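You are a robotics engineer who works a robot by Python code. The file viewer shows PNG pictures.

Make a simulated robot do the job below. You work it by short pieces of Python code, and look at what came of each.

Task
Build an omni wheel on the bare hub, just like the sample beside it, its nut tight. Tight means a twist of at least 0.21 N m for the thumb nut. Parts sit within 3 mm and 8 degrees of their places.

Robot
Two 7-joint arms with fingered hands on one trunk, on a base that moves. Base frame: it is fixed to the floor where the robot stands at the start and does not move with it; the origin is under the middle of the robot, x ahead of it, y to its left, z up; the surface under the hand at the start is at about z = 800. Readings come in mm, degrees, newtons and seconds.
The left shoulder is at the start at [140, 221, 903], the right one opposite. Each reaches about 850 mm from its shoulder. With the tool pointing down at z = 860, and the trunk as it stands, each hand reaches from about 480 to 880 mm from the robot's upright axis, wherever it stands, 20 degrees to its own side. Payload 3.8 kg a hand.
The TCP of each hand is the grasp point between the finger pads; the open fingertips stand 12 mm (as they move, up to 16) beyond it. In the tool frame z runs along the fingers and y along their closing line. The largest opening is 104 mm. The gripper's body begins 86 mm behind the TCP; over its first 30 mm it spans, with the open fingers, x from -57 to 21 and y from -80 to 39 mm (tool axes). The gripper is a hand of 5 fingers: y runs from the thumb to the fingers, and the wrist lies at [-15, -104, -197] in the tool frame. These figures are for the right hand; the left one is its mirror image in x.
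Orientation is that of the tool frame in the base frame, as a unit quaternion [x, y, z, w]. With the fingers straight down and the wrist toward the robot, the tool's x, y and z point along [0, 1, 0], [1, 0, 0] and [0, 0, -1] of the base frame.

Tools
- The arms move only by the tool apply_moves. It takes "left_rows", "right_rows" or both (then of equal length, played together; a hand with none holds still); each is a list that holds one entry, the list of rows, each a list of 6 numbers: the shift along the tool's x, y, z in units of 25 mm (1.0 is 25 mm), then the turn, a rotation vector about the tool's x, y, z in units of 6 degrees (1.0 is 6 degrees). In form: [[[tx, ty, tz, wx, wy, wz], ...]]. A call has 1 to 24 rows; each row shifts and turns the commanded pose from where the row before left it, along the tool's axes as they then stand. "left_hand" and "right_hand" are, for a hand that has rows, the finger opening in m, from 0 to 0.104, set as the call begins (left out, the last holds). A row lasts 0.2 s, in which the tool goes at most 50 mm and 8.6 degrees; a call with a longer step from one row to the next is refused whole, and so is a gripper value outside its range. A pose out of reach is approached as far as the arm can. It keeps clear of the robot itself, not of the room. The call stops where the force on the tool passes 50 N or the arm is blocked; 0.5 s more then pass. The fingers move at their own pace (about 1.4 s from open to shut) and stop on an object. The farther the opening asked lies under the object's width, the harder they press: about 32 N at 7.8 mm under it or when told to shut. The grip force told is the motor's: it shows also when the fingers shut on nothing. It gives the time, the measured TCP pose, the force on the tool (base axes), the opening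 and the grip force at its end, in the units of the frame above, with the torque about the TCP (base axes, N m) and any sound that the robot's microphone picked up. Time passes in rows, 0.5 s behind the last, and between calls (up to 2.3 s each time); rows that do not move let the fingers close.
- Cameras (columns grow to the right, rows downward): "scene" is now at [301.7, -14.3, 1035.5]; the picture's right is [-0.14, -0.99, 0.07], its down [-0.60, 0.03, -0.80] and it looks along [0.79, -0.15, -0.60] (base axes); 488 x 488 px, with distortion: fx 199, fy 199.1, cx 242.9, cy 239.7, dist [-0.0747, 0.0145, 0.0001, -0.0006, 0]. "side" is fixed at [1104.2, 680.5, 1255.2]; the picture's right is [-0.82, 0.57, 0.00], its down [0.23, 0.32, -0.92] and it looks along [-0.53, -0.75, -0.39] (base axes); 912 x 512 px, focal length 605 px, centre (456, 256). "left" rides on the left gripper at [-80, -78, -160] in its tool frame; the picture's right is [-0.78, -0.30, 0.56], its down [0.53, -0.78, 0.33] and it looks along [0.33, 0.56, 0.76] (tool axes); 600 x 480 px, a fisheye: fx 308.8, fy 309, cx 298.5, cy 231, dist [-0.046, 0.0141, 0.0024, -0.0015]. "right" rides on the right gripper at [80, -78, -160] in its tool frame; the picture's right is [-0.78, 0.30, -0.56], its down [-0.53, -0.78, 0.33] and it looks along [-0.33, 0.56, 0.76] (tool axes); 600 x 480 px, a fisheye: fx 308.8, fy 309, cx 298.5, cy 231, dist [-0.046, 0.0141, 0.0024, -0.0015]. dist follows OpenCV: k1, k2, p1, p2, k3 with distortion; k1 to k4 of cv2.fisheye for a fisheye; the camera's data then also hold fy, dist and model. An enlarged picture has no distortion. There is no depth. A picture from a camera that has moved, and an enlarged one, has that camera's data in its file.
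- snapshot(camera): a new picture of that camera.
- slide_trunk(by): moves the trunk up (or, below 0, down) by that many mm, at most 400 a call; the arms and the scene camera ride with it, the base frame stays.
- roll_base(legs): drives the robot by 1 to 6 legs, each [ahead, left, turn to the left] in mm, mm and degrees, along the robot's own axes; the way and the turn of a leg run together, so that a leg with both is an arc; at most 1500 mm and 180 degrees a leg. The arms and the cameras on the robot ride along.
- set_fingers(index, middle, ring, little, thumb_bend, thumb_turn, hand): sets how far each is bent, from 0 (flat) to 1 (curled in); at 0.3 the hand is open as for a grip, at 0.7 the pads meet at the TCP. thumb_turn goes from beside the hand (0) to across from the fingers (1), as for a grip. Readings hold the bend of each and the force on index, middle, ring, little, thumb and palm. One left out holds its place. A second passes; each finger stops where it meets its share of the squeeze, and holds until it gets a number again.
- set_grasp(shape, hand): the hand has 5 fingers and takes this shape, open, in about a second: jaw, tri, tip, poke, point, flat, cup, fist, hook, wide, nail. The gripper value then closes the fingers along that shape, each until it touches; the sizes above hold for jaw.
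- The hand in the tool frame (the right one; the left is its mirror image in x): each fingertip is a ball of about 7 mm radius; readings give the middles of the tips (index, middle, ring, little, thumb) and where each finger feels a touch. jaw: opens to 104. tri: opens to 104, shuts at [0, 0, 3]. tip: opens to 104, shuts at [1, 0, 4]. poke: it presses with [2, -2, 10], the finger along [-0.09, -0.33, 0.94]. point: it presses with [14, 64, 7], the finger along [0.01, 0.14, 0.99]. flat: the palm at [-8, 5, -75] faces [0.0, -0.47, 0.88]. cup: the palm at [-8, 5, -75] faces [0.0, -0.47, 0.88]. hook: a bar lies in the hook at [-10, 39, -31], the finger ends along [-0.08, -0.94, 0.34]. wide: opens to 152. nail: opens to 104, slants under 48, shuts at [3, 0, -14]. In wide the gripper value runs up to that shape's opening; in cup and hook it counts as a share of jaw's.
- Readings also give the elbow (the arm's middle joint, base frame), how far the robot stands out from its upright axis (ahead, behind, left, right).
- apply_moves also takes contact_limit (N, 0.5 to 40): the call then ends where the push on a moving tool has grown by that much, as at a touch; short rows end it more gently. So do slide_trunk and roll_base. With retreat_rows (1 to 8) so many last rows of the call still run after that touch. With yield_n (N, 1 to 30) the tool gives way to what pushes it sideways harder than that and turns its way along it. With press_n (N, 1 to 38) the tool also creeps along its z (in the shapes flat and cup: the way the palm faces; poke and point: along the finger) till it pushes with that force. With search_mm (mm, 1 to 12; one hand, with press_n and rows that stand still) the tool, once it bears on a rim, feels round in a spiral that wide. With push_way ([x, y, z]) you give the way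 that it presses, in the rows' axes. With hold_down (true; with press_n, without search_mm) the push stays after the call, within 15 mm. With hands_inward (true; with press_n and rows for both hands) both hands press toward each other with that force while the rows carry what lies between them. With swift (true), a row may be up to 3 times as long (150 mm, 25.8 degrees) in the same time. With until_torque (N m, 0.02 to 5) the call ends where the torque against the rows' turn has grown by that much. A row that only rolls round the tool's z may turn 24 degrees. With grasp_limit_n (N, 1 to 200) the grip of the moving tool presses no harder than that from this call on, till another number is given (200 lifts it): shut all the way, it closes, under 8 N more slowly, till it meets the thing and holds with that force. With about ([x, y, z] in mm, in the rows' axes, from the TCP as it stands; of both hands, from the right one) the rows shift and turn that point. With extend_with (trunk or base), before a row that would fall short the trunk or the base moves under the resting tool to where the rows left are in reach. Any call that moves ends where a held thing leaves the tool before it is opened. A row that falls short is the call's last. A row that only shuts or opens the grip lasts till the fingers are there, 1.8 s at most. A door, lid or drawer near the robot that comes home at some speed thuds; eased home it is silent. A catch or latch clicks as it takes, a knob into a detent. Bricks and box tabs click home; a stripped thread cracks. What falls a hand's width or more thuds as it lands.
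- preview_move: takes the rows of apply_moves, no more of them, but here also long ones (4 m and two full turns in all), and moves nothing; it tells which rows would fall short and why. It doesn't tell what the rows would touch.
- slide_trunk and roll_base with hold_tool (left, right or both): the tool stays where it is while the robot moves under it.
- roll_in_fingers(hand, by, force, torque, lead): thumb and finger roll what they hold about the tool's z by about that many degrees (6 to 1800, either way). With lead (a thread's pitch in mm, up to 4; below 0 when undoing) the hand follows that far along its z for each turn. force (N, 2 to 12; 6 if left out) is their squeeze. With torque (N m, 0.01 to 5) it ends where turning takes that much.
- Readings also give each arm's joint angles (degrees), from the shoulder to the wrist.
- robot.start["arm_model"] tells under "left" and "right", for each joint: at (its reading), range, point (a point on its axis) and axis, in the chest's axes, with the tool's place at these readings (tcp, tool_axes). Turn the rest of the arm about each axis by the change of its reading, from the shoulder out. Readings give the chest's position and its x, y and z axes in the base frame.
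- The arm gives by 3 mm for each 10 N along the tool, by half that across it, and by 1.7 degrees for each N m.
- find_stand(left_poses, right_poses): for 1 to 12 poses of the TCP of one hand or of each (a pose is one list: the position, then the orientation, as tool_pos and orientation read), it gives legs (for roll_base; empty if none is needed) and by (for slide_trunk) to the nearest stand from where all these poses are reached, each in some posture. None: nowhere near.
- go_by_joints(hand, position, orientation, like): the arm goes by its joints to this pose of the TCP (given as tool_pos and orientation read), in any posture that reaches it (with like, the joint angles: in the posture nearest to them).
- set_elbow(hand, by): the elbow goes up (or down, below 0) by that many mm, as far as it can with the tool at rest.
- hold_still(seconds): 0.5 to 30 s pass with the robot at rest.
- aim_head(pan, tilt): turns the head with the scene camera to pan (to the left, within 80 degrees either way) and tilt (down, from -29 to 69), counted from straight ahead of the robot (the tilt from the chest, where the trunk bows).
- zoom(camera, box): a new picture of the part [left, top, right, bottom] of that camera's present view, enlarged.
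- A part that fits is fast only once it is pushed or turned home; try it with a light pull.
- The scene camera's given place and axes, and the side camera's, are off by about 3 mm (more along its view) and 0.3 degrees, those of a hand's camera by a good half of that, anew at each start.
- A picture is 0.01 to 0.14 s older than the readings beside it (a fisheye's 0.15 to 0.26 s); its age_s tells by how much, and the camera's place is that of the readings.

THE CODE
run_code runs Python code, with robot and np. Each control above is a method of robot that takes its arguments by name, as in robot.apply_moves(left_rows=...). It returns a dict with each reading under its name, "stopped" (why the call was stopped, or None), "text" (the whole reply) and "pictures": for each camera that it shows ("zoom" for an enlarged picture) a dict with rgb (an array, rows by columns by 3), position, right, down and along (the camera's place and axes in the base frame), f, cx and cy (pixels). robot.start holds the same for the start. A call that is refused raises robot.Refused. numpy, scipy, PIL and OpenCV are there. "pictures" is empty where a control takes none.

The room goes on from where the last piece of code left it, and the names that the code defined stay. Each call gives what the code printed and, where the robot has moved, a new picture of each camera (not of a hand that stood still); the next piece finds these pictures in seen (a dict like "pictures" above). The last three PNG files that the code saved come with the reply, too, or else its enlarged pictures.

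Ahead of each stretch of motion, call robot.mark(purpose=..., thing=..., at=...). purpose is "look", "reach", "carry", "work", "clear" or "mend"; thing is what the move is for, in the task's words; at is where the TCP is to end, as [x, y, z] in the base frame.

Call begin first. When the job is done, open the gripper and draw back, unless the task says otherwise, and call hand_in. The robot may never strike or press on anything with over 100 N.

Request:
begin()

```text
The code runs in /workdir/runs/start0.
t: 0.0
left_tool_pos: [529.4, 119.8, 1132.3]
left_orientation: [0.707, 0.707, 0.0, 0.0]
left_force: [-0.3, -0.4, 0.6]
left_moment: [0.01, 0.0, 0.03]
left_finger_gap: 103.6
left_grasp_force: 0.1
left_shape: jaw
left_bend: [0.3, 0.3, 0.3, 0.3, 0.3, 0.97]
left_finger forces: [0.0, 0.0, 0.0, 0.0, 0.0, 0.0]
left_fingertips: [[-5.2, 57.6, 3.0], [10.4, 58.9, 3.9], [28.0, 59.3, -0.3], [42.6, 56.9, -19.0], [0.0, -58.9, 1.2]]
left_joint angles: [158.7, 29.3, -67.0, 78.0, 88.3, -115.2, 49.1]
left_elbow: [335.2, 340.7, 1088.1]
right_tool_pos: [426.1, -223.3, 1128.1]
right_orientation: [0.707, 0.707, 0.0, 0.0]
right_force: [0.3, 0.4, -0.2]
right_moment: [0.03, 0.02, 0.01]
right_finger_gap: 103.9
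right_grasp_force: 0.0
right_shape: jaw
right_bend: [0.3, 0.3, 0.3, 0.3, 0.3, 0.97]
right_finger forces: [0.1, 0.0, 0.0, 0.0, 0.0, 0.0]
right_fingertips: [[6.7, 57.7, 3.3], [-10.9, 58.9, 4.3], [-27.6, 59.9, -0.7], [-42.8, 57.0, -19.4], [-0.7, -58.9, 1.6]]
right_joint angles: [33.9, 133.4, 50.8, 95.8, 127.4, -95.8, 37.3]
right_elbow: [133.9, -413.4, 1120.6]
trunk travel left (down, up): [-25.0, 431.0]
robot x, y, heading: [3.3, 1.9, -0.1]
stands out: [605.0, 316.0, 418.0, 497.0]
chest position: [103.6, -1.5, 921.2]
chest axes: [[0.8861, 0.0, -0.4635], [0.0, 1.0, 0.0], [0.4635, 0.0, 0.8861]]
head pan, tilt: [-8.9, 9.6]
at 0 s; pictures: scene, right, left, side
```

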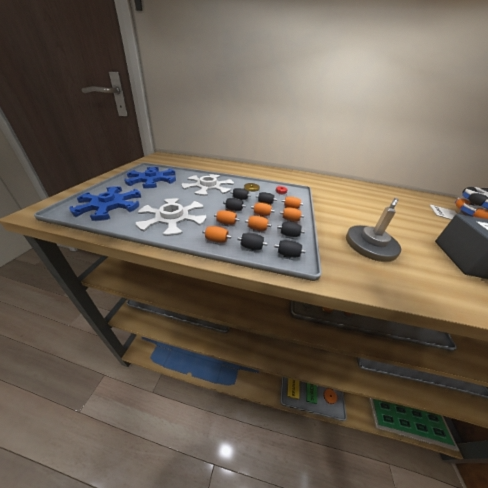

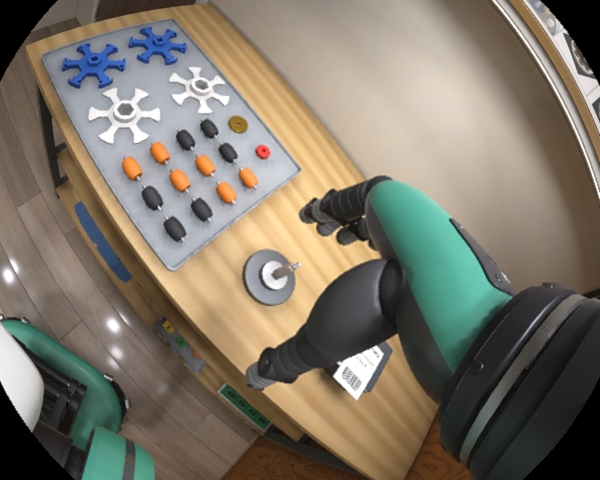

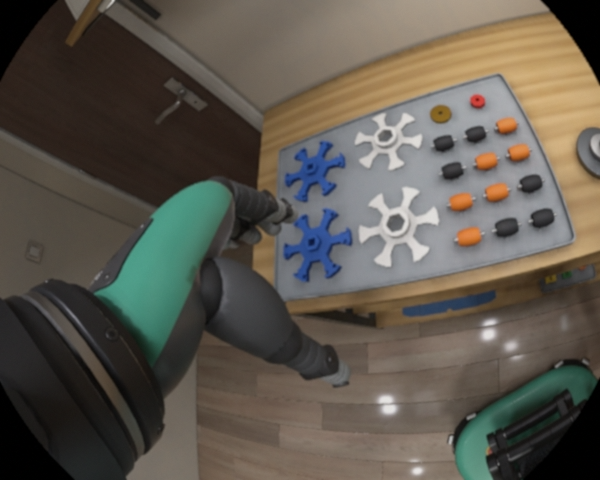

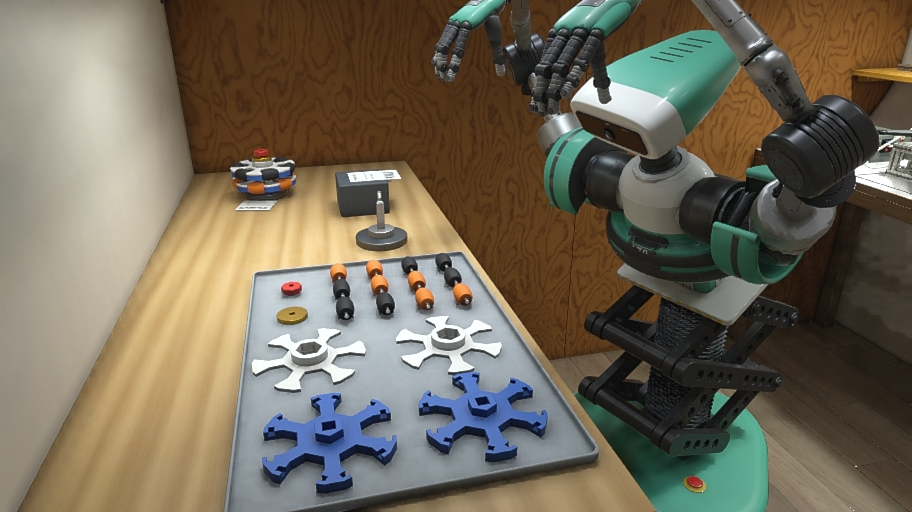

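```python
from PIL import Image
def save(p,name): Image.fromarray(p['rgb']).save(name)
def zoom(cam,box,name=None):
    r=robot.zoom(camera=cam,box=box); p=r['pictures']['zoom']
    if name: save(p,name)
    return p
z1=zoom('side',[220,135,310,225],'a.png')
z2=zoom('side',[325,160,425,260],'b.png')
z3=zoom('side',[240,300,420,500],'c.png')
print({k:v for k,v in z1.items() if k!='rgb'}, z1['rgb'].shape)
print(robot.start.keys())
print(robot.start['arm_model'])
```

```text
{'position': array([1104.2,  680.5, 1255.2]), 'right': array([-0.8182,  0.5749,  0.    ]), 'down': array([ 0.2268,  0.3228, -0.9189]), 'along': array([-0.5283, -0.7518, -0.3946]), 'f': 3442.7, 'cx': 1542.6, 'cy': 688.4, 'age_s': 0.102} (512, 912, 3)
dict_keys(['stopped', 'text', 't', 'left_tool_pos', 'left_orientation', 'left_force', 'left_moment', 'left_finger_gap', 'left_grasp_force', 'left_shape', 'left_bend', 'left_finger forces', 'left_fingertips', 'left_joint angles', 'left_elbow', 'right_tool_pos', 'right_orientation', 'right_force', 'right_moment', 'right_finger_gap', 'right_grasp_force', 'right_shape', 'right_bend', 'right_finger forces', 'right_fingertips', 'right_joint angles', 'right_elbow', 'trunk travel left (down, up)', 'robot x, y, heading', 'stands out', 'chest position', 'chest axes', 'head pan, tilt', 'pictures', 'arm_model'])
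{'left': {'at': [158.7, 29.28, -67.04, 78.01, 88.33, -115.17, 49.1], 'range': [[-66.0, 170.0], [-23.0, 147.0], [-147.0, 147.0], [2.0, 144.0], [-164.0, 164.0], [-115.0, 115.0], [-172.0, 172.0]], 'point': [[39.6, 152.1, 0.1], [39.6, 221.1, 0.1], [67.3, 264.0, 71.3], [126.1, 340.2, 254.1], [122.8, 287.5, 349.5], [93.9, 135.0, 509.6], [143.6, 135.0, 486.0]], 'axis': [[0.0, -1.0, 0.0], [-0.9318, 0.0, 0.3629], [-0.3165, -0.4891, -0.8128], [0.9272, -0.3403, -0.1564], [0.1299, 0.6839, -0.7179], [-0.324, -0.655, -0.6826], [-0.9034, 0.0, 0.4289]], 'slides': [False, False, False, False, False, False, False], 'tcp': [277.8, 120.0, 383.2], 'tool_axes': [[-0.0002, 1.0, -0.0002], [0.8862, 0.0002, 0.4634], [0.4634, -0.0001, -0.8862]]}, 'right': {'at': [33.87, 133.41, 50.77, 95.75, 127.38, -95.78, 37.27], 'range': [[-66.0, 170.0], [-23.0, 147.0], [-147.0, 147.0], [2.0, 144.0], [-164.0, 164.0], [-115.0, 115.0], [-172.0, 172.0]], 'point': [[39.6, -152.1, 0.1], [39.6, -221.1, 0.1], [6.0, -284.7, 50.1], [-66.1, -417.4, 191.0], [-50.7, -374.0, 289.8], [4.8, -239.6, 458.9], [54.5, -239.6, 435.4]], 'axis': [[0.0, -1.0, 0.0], [-0.8301, 0.0, -0.5576], [-0.3832, -0.7264, 0.5705], [-0.8992, 0.4346, -0.0506], [0.2486, 0.6025, 0.7584], [0.2597, -0.7958, 0.5471], [0.9034, 0.0, -0.4288]], 'slides': [False, False, False, False, False, False, False], 'tcp': [188.7, -224.6, 332.6], 'tool_axes': [[0.0, 1.0, -0.0001], [0.8862, 0.0, 0.4634], [0.4634, 0.0, -0.8862]]}}
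at 0 s; pictures: a.png, b.png, c.png
```

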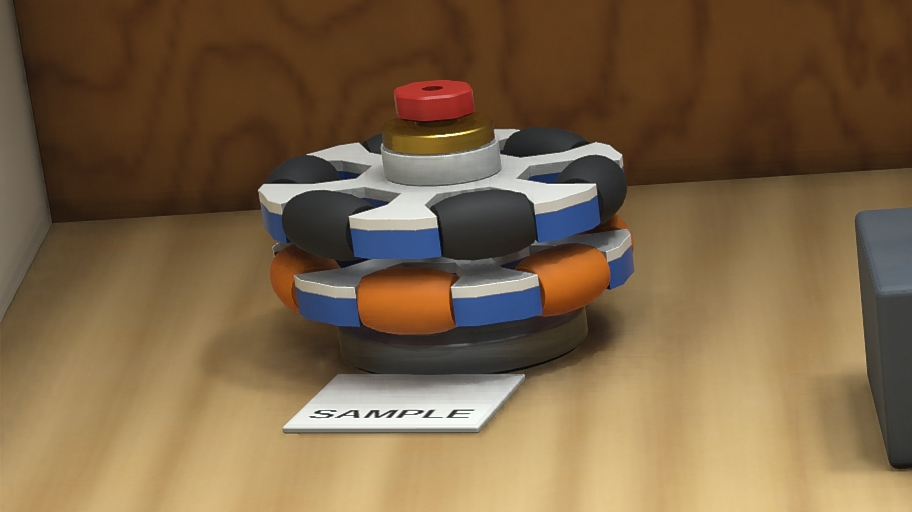

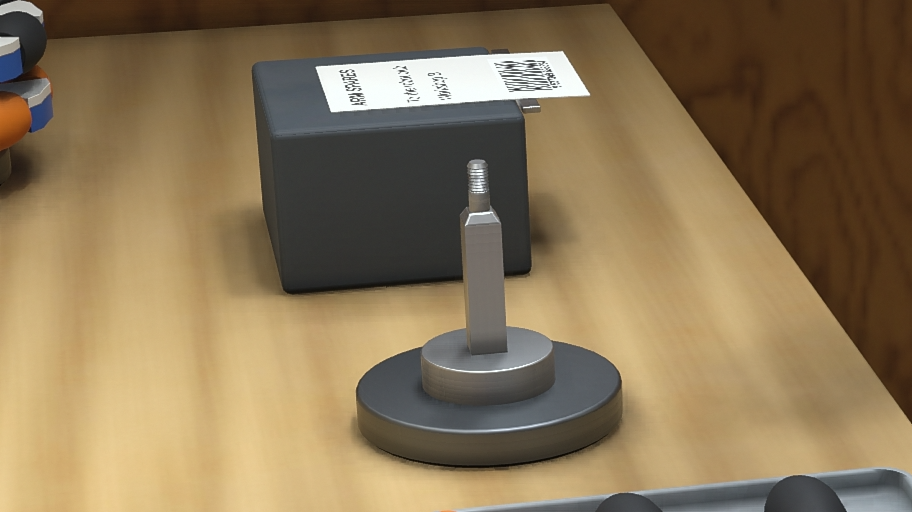

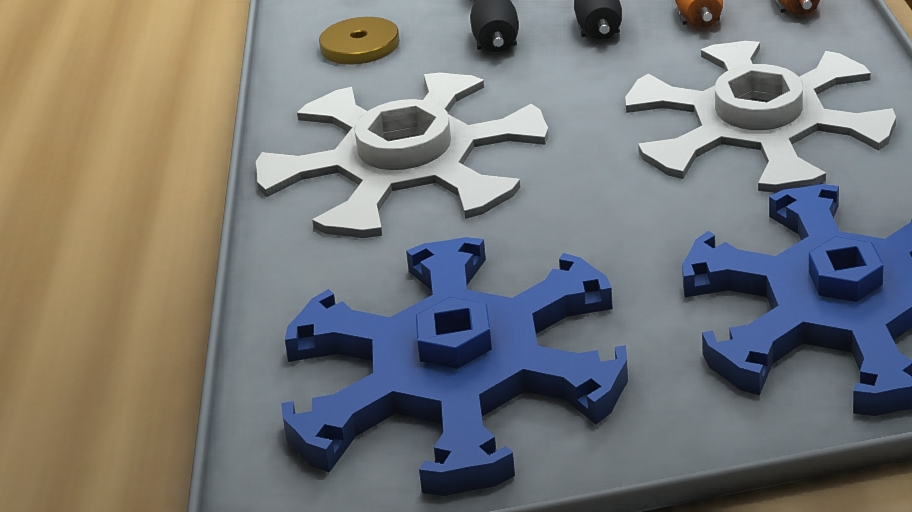

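```python
z1=zoom('side',[225,142,305,205],'a.png')
z2=zoom('side',[255,385,405,495],'b.png')
z3=zoom('side',[410,365,560,470],'c.png')
```

```text
at 0 s; pictures: a.png, b.png, c.png
```

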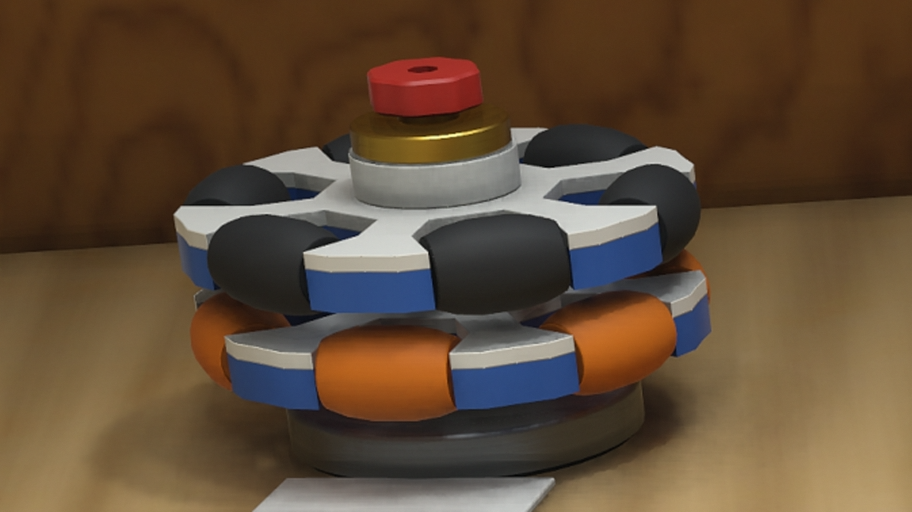

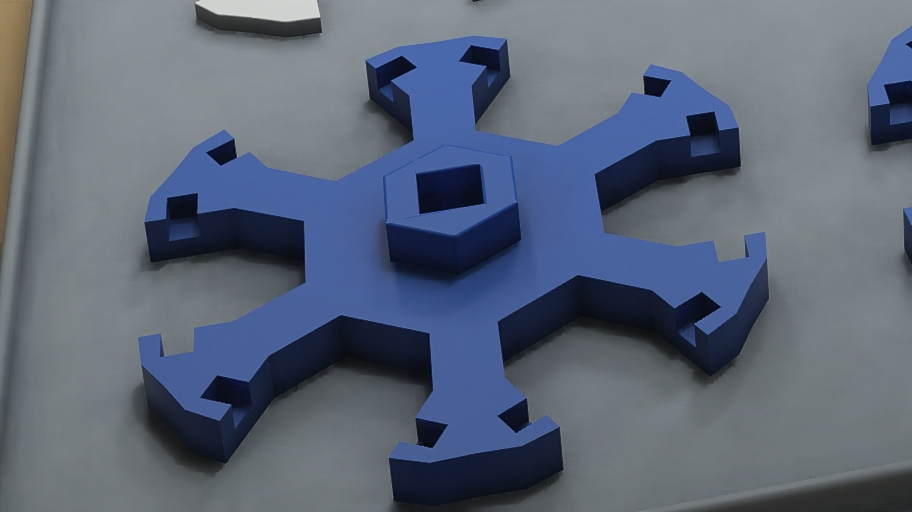

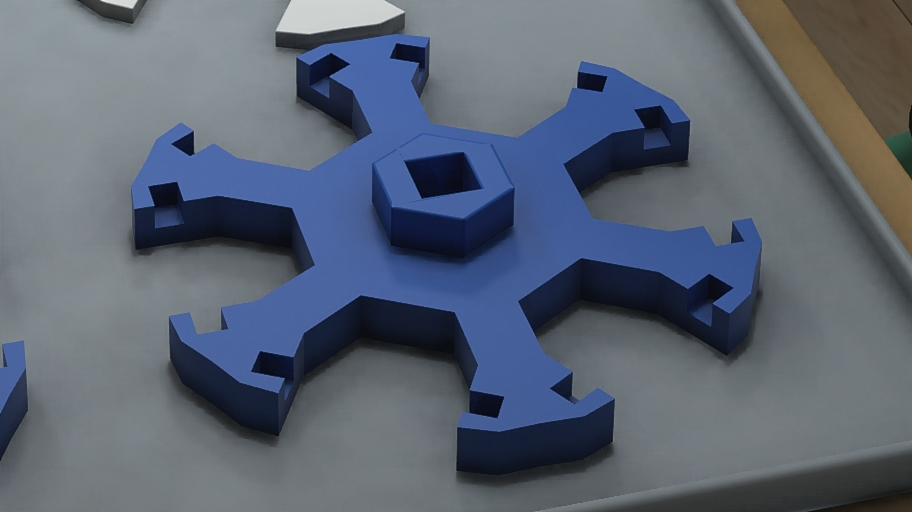

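```python
z1=zoom('side',[265,245,485,335],'a.png')
z2=zoom('right',[40,10,240,170],'b.png')
z3=zoom('left',[270,90,470,300],'c.png')
print(z2['rgb'].shape,z3['rgb'].shape)
```

```text
(600, 600, 3) (600, 600, 3)
at 0 s; pictures: a.png, b.png, c.png
```

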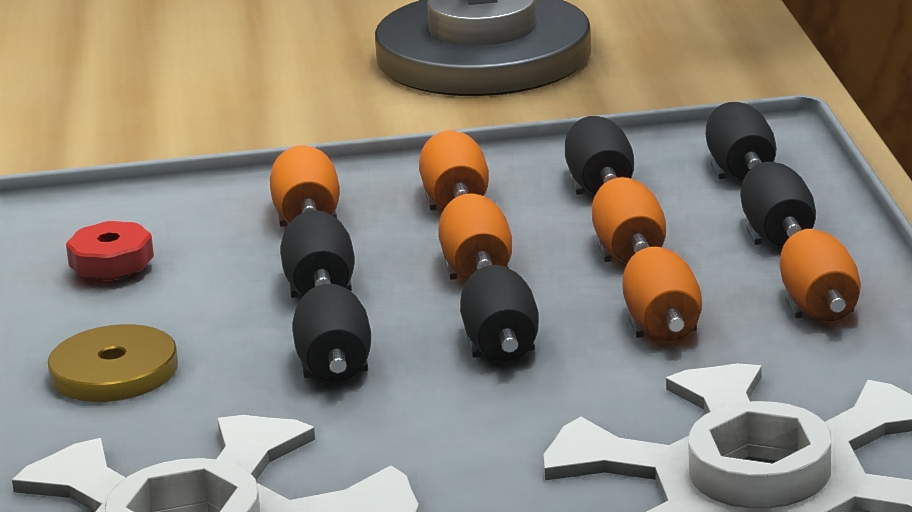

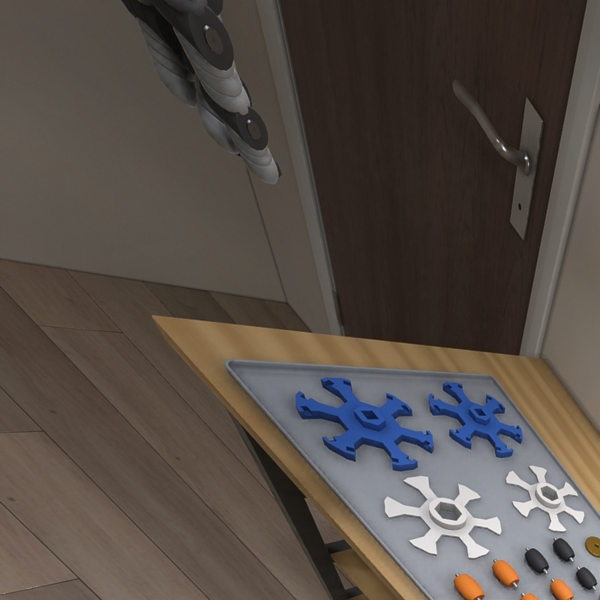

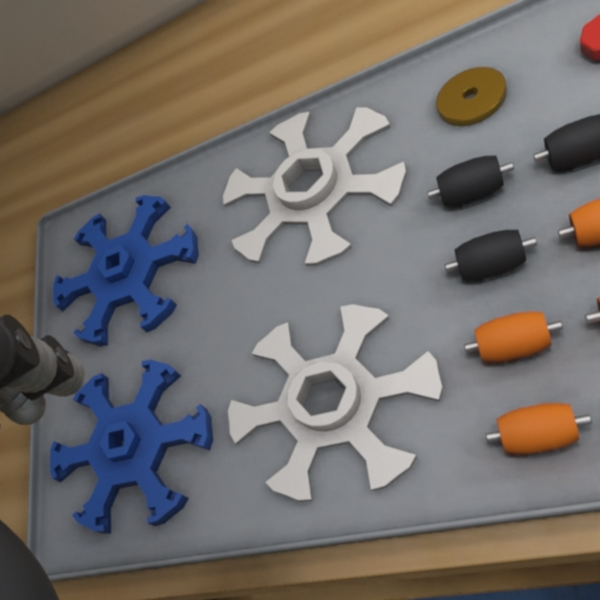

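```python
import cv2
from scipy.spatial.transform import Rotation as Rot
from scipy.optimize import least_squares
np.set_printoptions(precision=2,suppress=True,linewidth=150)
P0=robot.start['pictures']
for k,v in P0.items(): print(k,{a:(b if a!='rgb' else b.shape) for a,b in v.items()})
def camR(p): 
    R=np.array([p['right'],p['down'],p['along']],float)
    u,s,vt=np.linalg.svd(R); return u@vt
def proj(p,X):
    X=np.atleast_2d(np.array(X,float)); c=(X-p['position'])@camR(p).T
    x=c[:,0]/c[:,2]; y=c[:,1]/c[:,2]
    if 'dist' in p and p['dist'] is not None:
        d=np.array(p['dist'])
        if len(d)==4:
            r=np.hypot(c[:,0],c[:,1]); th=np.arctan2(r,c[:,2]); td=th*(1+d[0]*th**2+d[1]*th**4+d[2]*th**6+d[3]*th**8)
            x=c[:,0]/r*td; y=c[:,1]/r*td
        else:
            r2=x*x+y*y; k=1+d[0]*r2+d[1]*r2**2+d[4]*r2**3
            x,y=x*k+2*d[2]*x*y+d[3]*(r2+2*x*x), y*k+d[2]*(r2+2*y*y)+2*d[3]*x*y
    return np.stack([p['f']*x+p['cx'],p.get('fy',p['f'])*y+p['cy']],1)
def ray(p,uv):
    u,v=uv; x=(u-p['cx'])/p['f']; y=(v-p['cy'])/p.get('fy',p['f'])
    if 'dist' in p and p['dist'] is not None:
        d=np.array(p['dist'],float)
        if len(d)==4:
            td=np.hypot(x,y); th=td
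            for i in range(20): th=td/(1+d[0]*th**2+d[1]*th**4+d[2]*th**6+d[3]*th**8)
            c=np.array([np.sin(th)*x/td,np.sin(th)*y/td,np.cos(th)])
        else:
            q=cv2.undistortPoints(np.array([[[x,y]]]),np.eye(3),d)[0,0]; c=np.array([q[0],q[1],1])
    else: c=np.array([x,y,1.])
    w=camR(p).T@c; return w/np.linalg.norm(w)
def onz(p,uv,z):
    d=ray(p,uv); o=np.array(p['position']); return o+d*(z-o[2])/d[2]
def tri(obs):
    A=np.zeros((3,3));b=np.zeros(3)
    for p,uv in obs:
        d=ray(p,uv); M=np.eye(3)-np.outer(d,d); A+=M;b+=M@p['position']
    X=np.linalg.solve(A,b)
    return X,[round(float(np.linalg.norm(np.cross(X-p['position'],ray(p,uv)))),1) for p,uv in obs]
S,Sc,L,R_=P0['side'],P0['scene'],P0['left'],P0['right']
print('nut',tri([(S,(291,286)),(Sc,(282,188)),(L,(478,100)),(R_,(263,151))]))
print('washer',tri([(S,(292,313)),(Sc,(252,186)),(L,(441,113)),(R_,(238,124))]))
print('w1',tri([(S,(448,334)),(Sc,(172,207)),(L,(396,222)),(R_,(125,110))]))
print('w2',tri([(S,(309,349)),(Sc,(210,179)),(L,(386,136)),(R_,(202,85))]))
print('b1',tri([(S,(483,401)),(Sc,(107,197)),(L,(313,242)),(R_,(96,60))]))
print('b2',tri([(S,(329,425)),(Sc,(151,172)),(L,(311,168)),(R_,(159,42))]))
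print('hubtip',tri([(S,(380,191)),(Sc,(396,198)),(R_,(299,264))]))
```

```text
scene {'position': array([ 301.7,  -14.3, 1035.5]), 'right': array([-0.14, -0.99,  0.07]), 'down': array([-0.6 ,  0.03, -0.8 ]), 'along': array([ 0.79, -0.15, -0.6 ]), 'f': 199.0, 'cx': 242.9, 'cy': 239.7, 'fy': 199.1, 'dist': array([-0.07,  0.01,  0.  , -0.  ,  0.  ]), 'model': 'radial', 'age_s': 0.04, 'rgb': (488, 488, 3)}
right {'position': array([ 348.7, -145.6, 1288.1]), 'right': array([ 0.3 , -0.78,  0.56]), 'down': array([-0.78, -0.54, -0.33]), 'along': array([ 0.56, -0.33, -0.76]), 'f': 308.8, 'cx': 298.5, 'cy': 231.0, 'fy': 309.0, 'dist': array([-0.05,  0.01,  0.  , -0.  ]), 'model': 'fisheye', 'age_s': 0.222, 'rgb': (480, 600, 3)}
left {'position': array([ 451.6,   40. , 1292.5]), 'right': array([-0.3 , -0.78, -0.56]), 'down': array([-0.78,  0.53, -0.33]), 'along': array([ 0.56,  0.34, -0.76]), 'f': 308.8, 'cx': 298.5, 'cy': 231.0, 'fy': 309.0, 'dist': array([-0.05,  0.01,  0.  , -0.  ]), 'model': 'fisheye', 'age_s': 0.227, 'rgb': (480, 600, 3)}
side {'position': array([1104.2,  680.5, 1255.2]), 'right': array([-0.82,  0.57,  0.  ]), 'down': array([ 0.23,  0.32, -0.92]), 'along': array([-0.53, -0.75, -0.39]), 'f': 605.2, 'cx': 456.0, 'cy': 256.0, 'age_s': 0.102, 'rgb': (512, 912, 3)}
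nut (array([ 811.53, -208.37,  820.4 ]), [3.1, 6.3, 2.8, 1.2])
washer (array([ 841.27, -129.13,  813.69]), [2.2, 4.7, 2.3, 1.6])
w1 (array([692.82,  71.56, 824.06]), [3.5, 4.9, 0.9, 2.6])
w2 (array([865.84,  -6.83, 822.88]), [4.5, 6.5, 3.3, 0.9])
b1 (array([750.62, 224.46, 825.99]), [4.1, 0.6, 1.2, 4.8])
b2 (array([910.94, 163.01, 826.73]), [1.8, 4.1, 2.6, 3.3])
hubtip (array([ 573.4 , -333.27,  909.22]), [3.1, 3.6, 0.9])
at 0 s; pictures: none, as the robot has not moved
```

```python
CUR=dict(P0)
def snap(cam):
    r=robot.snapshot(camera=cam); CUR[cam]=r['pictures'][cam]; return CUR[cam]
def look(cam,X,size,name=None,fresh=False):
    p=snap(cam) if fresh else CUR[cam]
    X=np.array(X,float); uv=proj(p,X)[0]
    d=np.linalg.norm(X-p['position']); h=size/2*p['f']/d
    H,W=p['rgb'].shape[:2]
    box=[max(0,uv[0]-h),max(0,uv[1]-h*(H/W if cam=='side' else 1)),min(W,uv[0]+h),min(H,uv[1]+h*(H/W if cam=='side' else 1))]
    return zoom(cam,[int(round(b)) for b in box],name)
def ortho(p,c,half,z,res):
    n=int(2*half/res); g=(np.arange(n)-(n-1)/2)*res
    # picture: up = +x, left = +y
    X=c[0]-g[:,None]+0*g[None,:]; Y=c[1]-g[None,:]+0*g[:,None]
    uv=proj(p,np.stack([X.ravel(),Y.ravel(),np.full(X.size,z)],1)).astype(np.float32)
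    return cv2.remap(p['rgb'],uv[:,0].reshape(n,n),uv[:,1].reshape(n,n),cv2.INTER_CUBIC)
ims=[ortho(p,[720,-150],500,805,1.0) for p in (S,Sc,R_)]
for i,im in enumerate(ims):
    im=im.copy()
    for k in range(0,1000,100):
        cv2.putText(im,str(-150+500-k),(k,12),0,0.4,(255,0,0)); cv2.putText(im,str(720+500-k),(0,k),0,0.4,(255,0,0))
        for j in range(0,1000,100): cv2.circle(im,(k,j),2,(255,0,0),-1)
    Image.fromarray(im).save('abc'[i]+'.png')
```

```text
at 0 s; pictures: a.png, b.png, c.png
```

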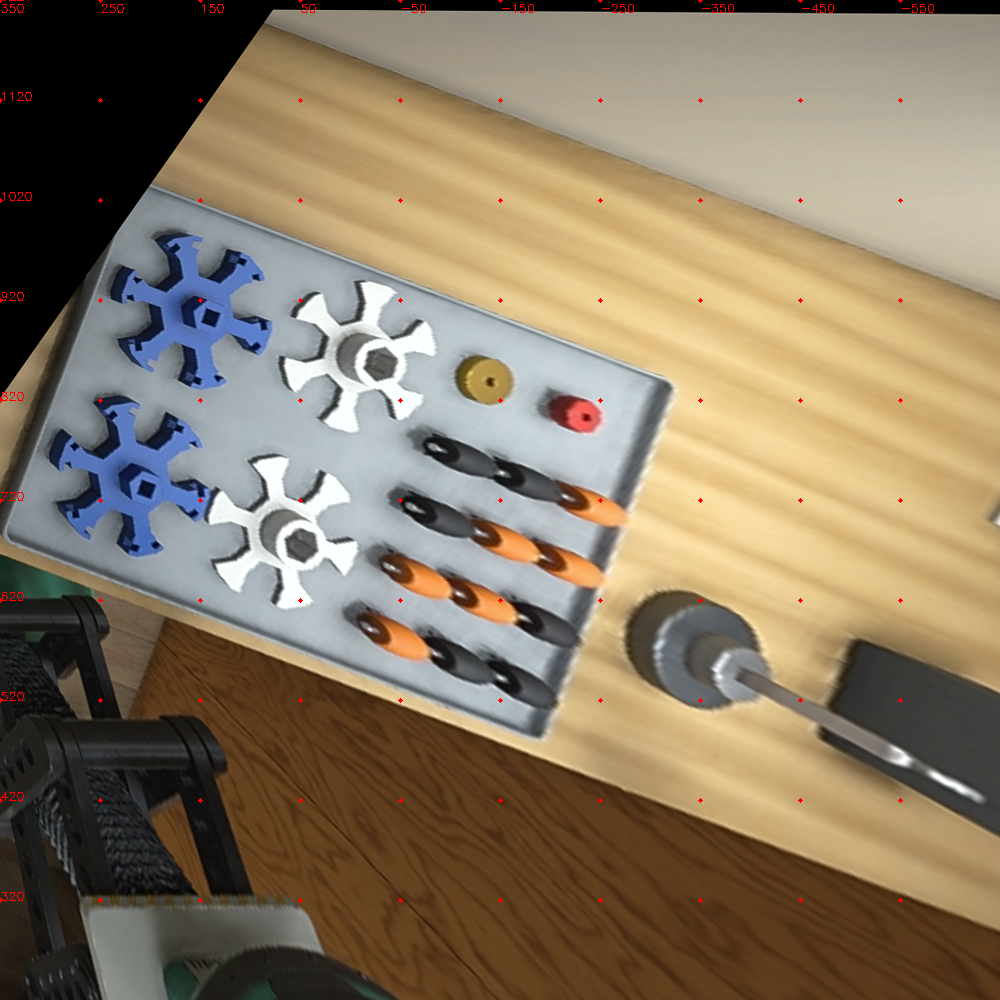

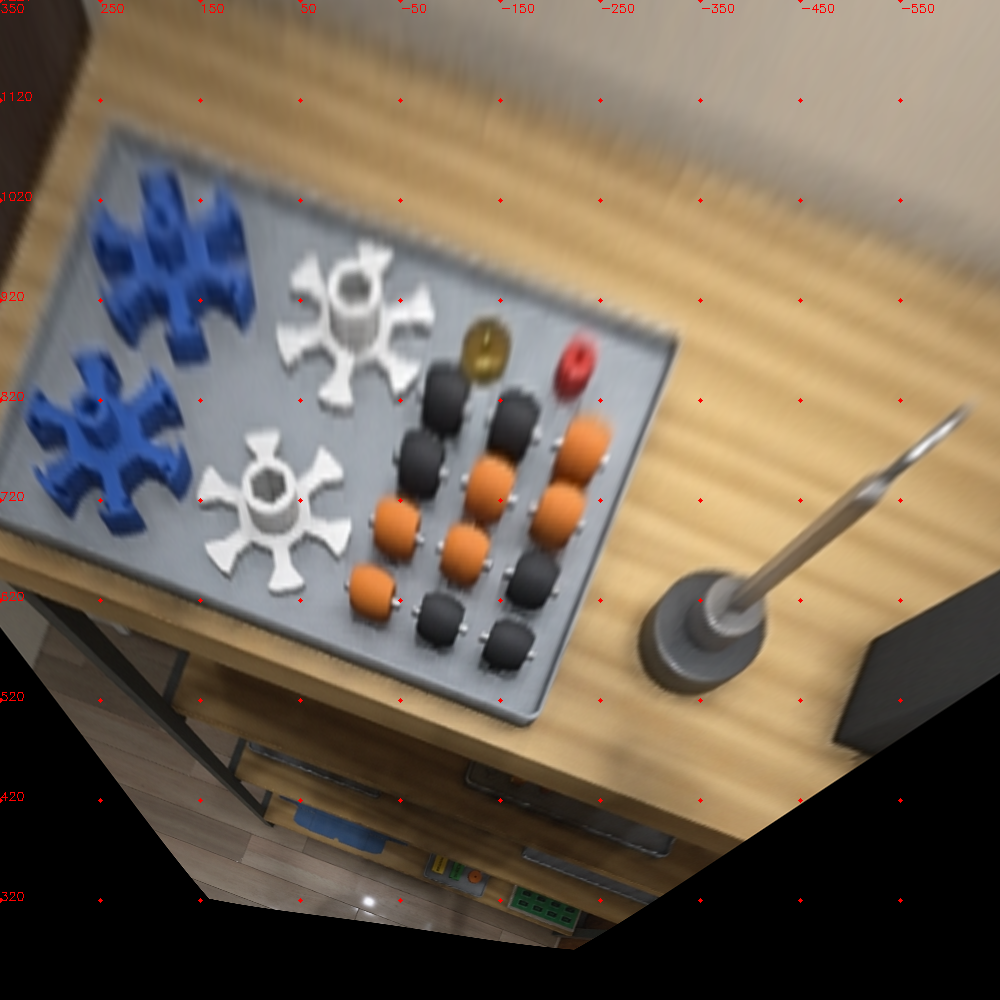

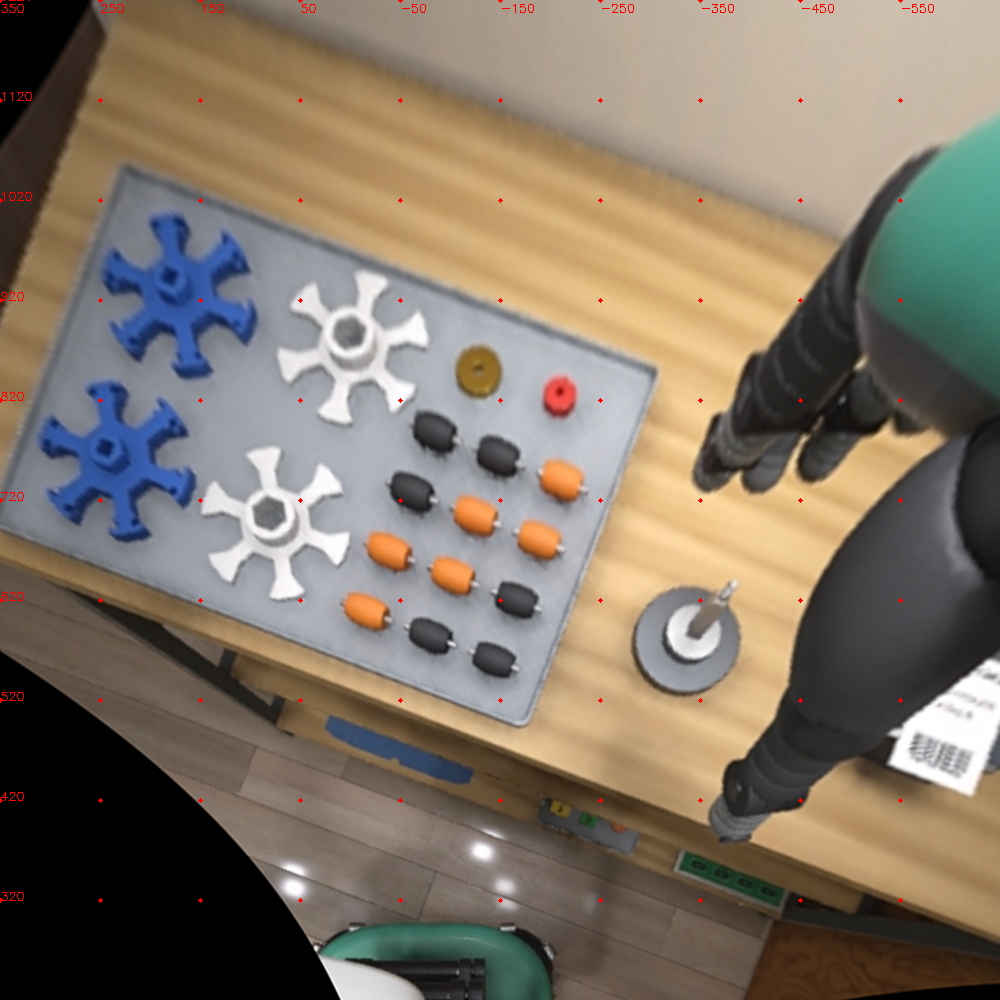

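```python
HUB=np.array([573,-333,860.])
zhS=look('side',HUB,260,'a.png'); zhC=look('scene',HUB,160,'b.png'); zhR=look('right',HUB,140,'c.png')
for z in (zhS,zhC,zhR): print(z['f'],z['rgb'].shape)
```

```text
4244.4 (512, 912, 3)
1236.7 (488, 488, 3)
2118.2 (600, 600, 3)
at 0 s; pictures: a.png, b.png, c.png
```

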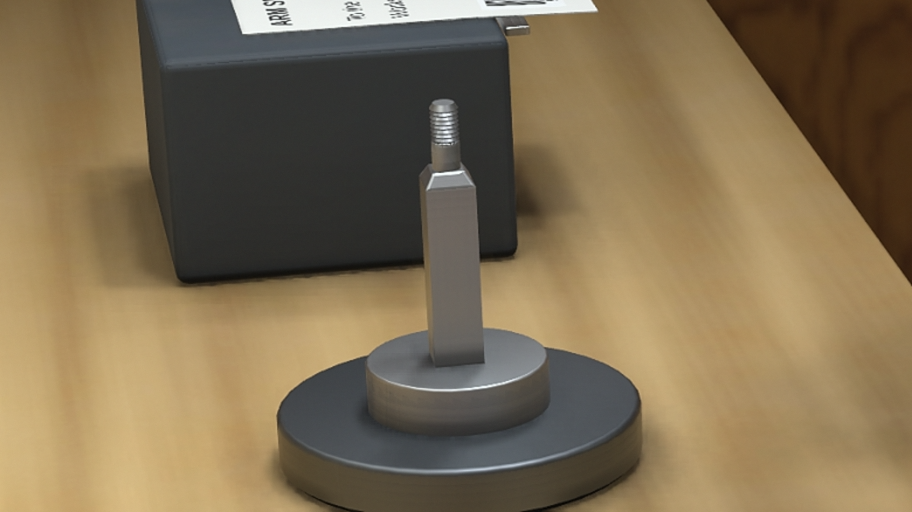

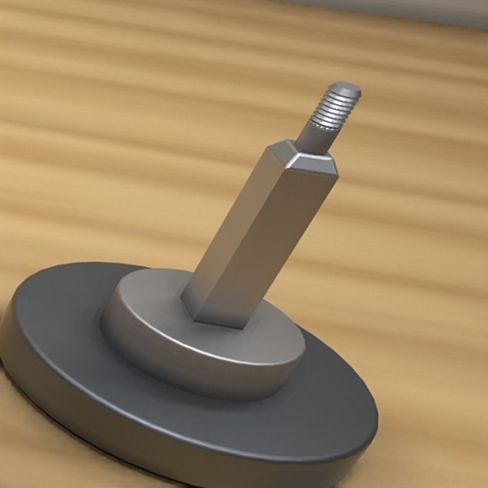

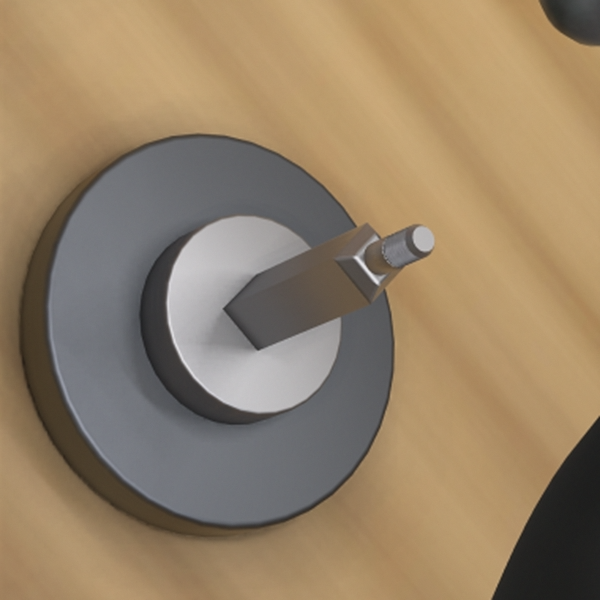

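```python
B1=np.array([750,224,820.])
zbC=look('scene',B1,170,'a.png'); zbL=look('left',B1,190,'b.png'); zbR=look('right',B1,170,'c.png')
for z in (zbC,zbL,zbR): print(z['f'],z['rgb'].shape)
```

```text
1396.2 (488, 488, 3)
1800.2 (600, 600, 3)
865.3 (600, 600, 3)
at 0 s; pictures: a.png, b.png, c.png
```

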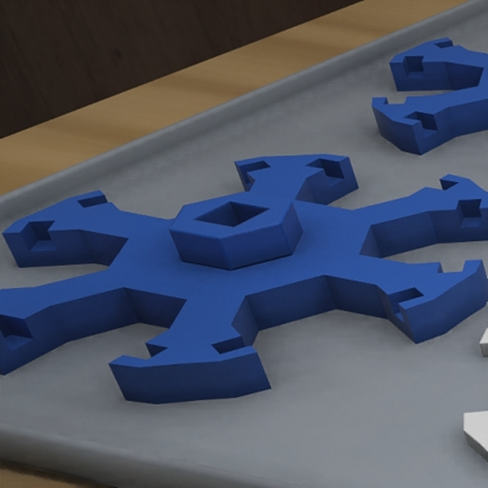

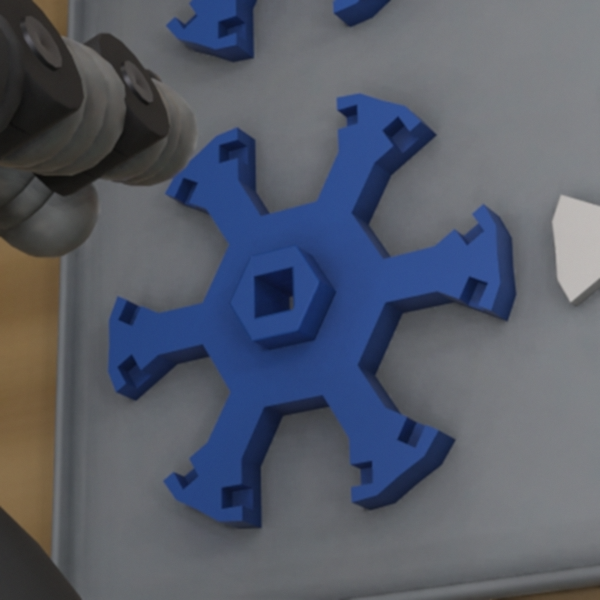

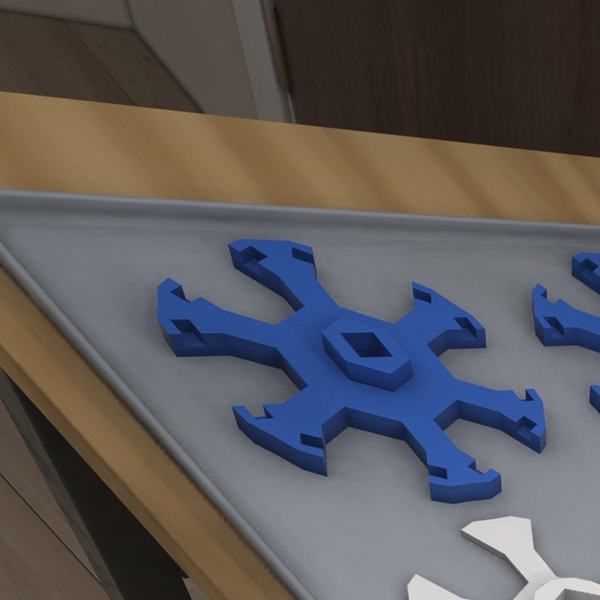

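```python
zB2S=zoom('side',[255,385,405,495]); zB1S=zoom('side',[410,365,560,470])
zW2S=zoom('side',[245,320,375,395]); zW1S=zoom('side',[388,308,510,380])
def grid(im,c,half,res,step=10):
    im=im.copy(); n=im.shape[0]
    for k in np.arange(-int(half//step)*step,half,step):
        q=int(round((n-1)/2-k/res))
        cv2.putText(im,str(int(c[1]+k)),(q-10,12),0,0.35,(255,255,0)); cv2.putText(im,str(int(c[0]+k)),(0,q+4),0,0.35,(255,255,0))
        for j in np.arange(-int(half//step)*step,half,step): cv2.circle(im,(q,int(round((n-1)/2-j/res))),1,(255,0,0),-1)
    return im
Image.fromarray(grid(ortho(zB2S,[910,160],90,815,0.18),[910,160],90,0.18)).save('a.png')
Image.fromarray(grid(ortho(zW2S,[865,-10],90,807,0.18),[865,-10],90,0.18)).save('b.png')
Image.fromarray(zW2S['rgb']).save('c.png')
```

```text
at 0 s; pictures: a.png, b.png, c.png
```

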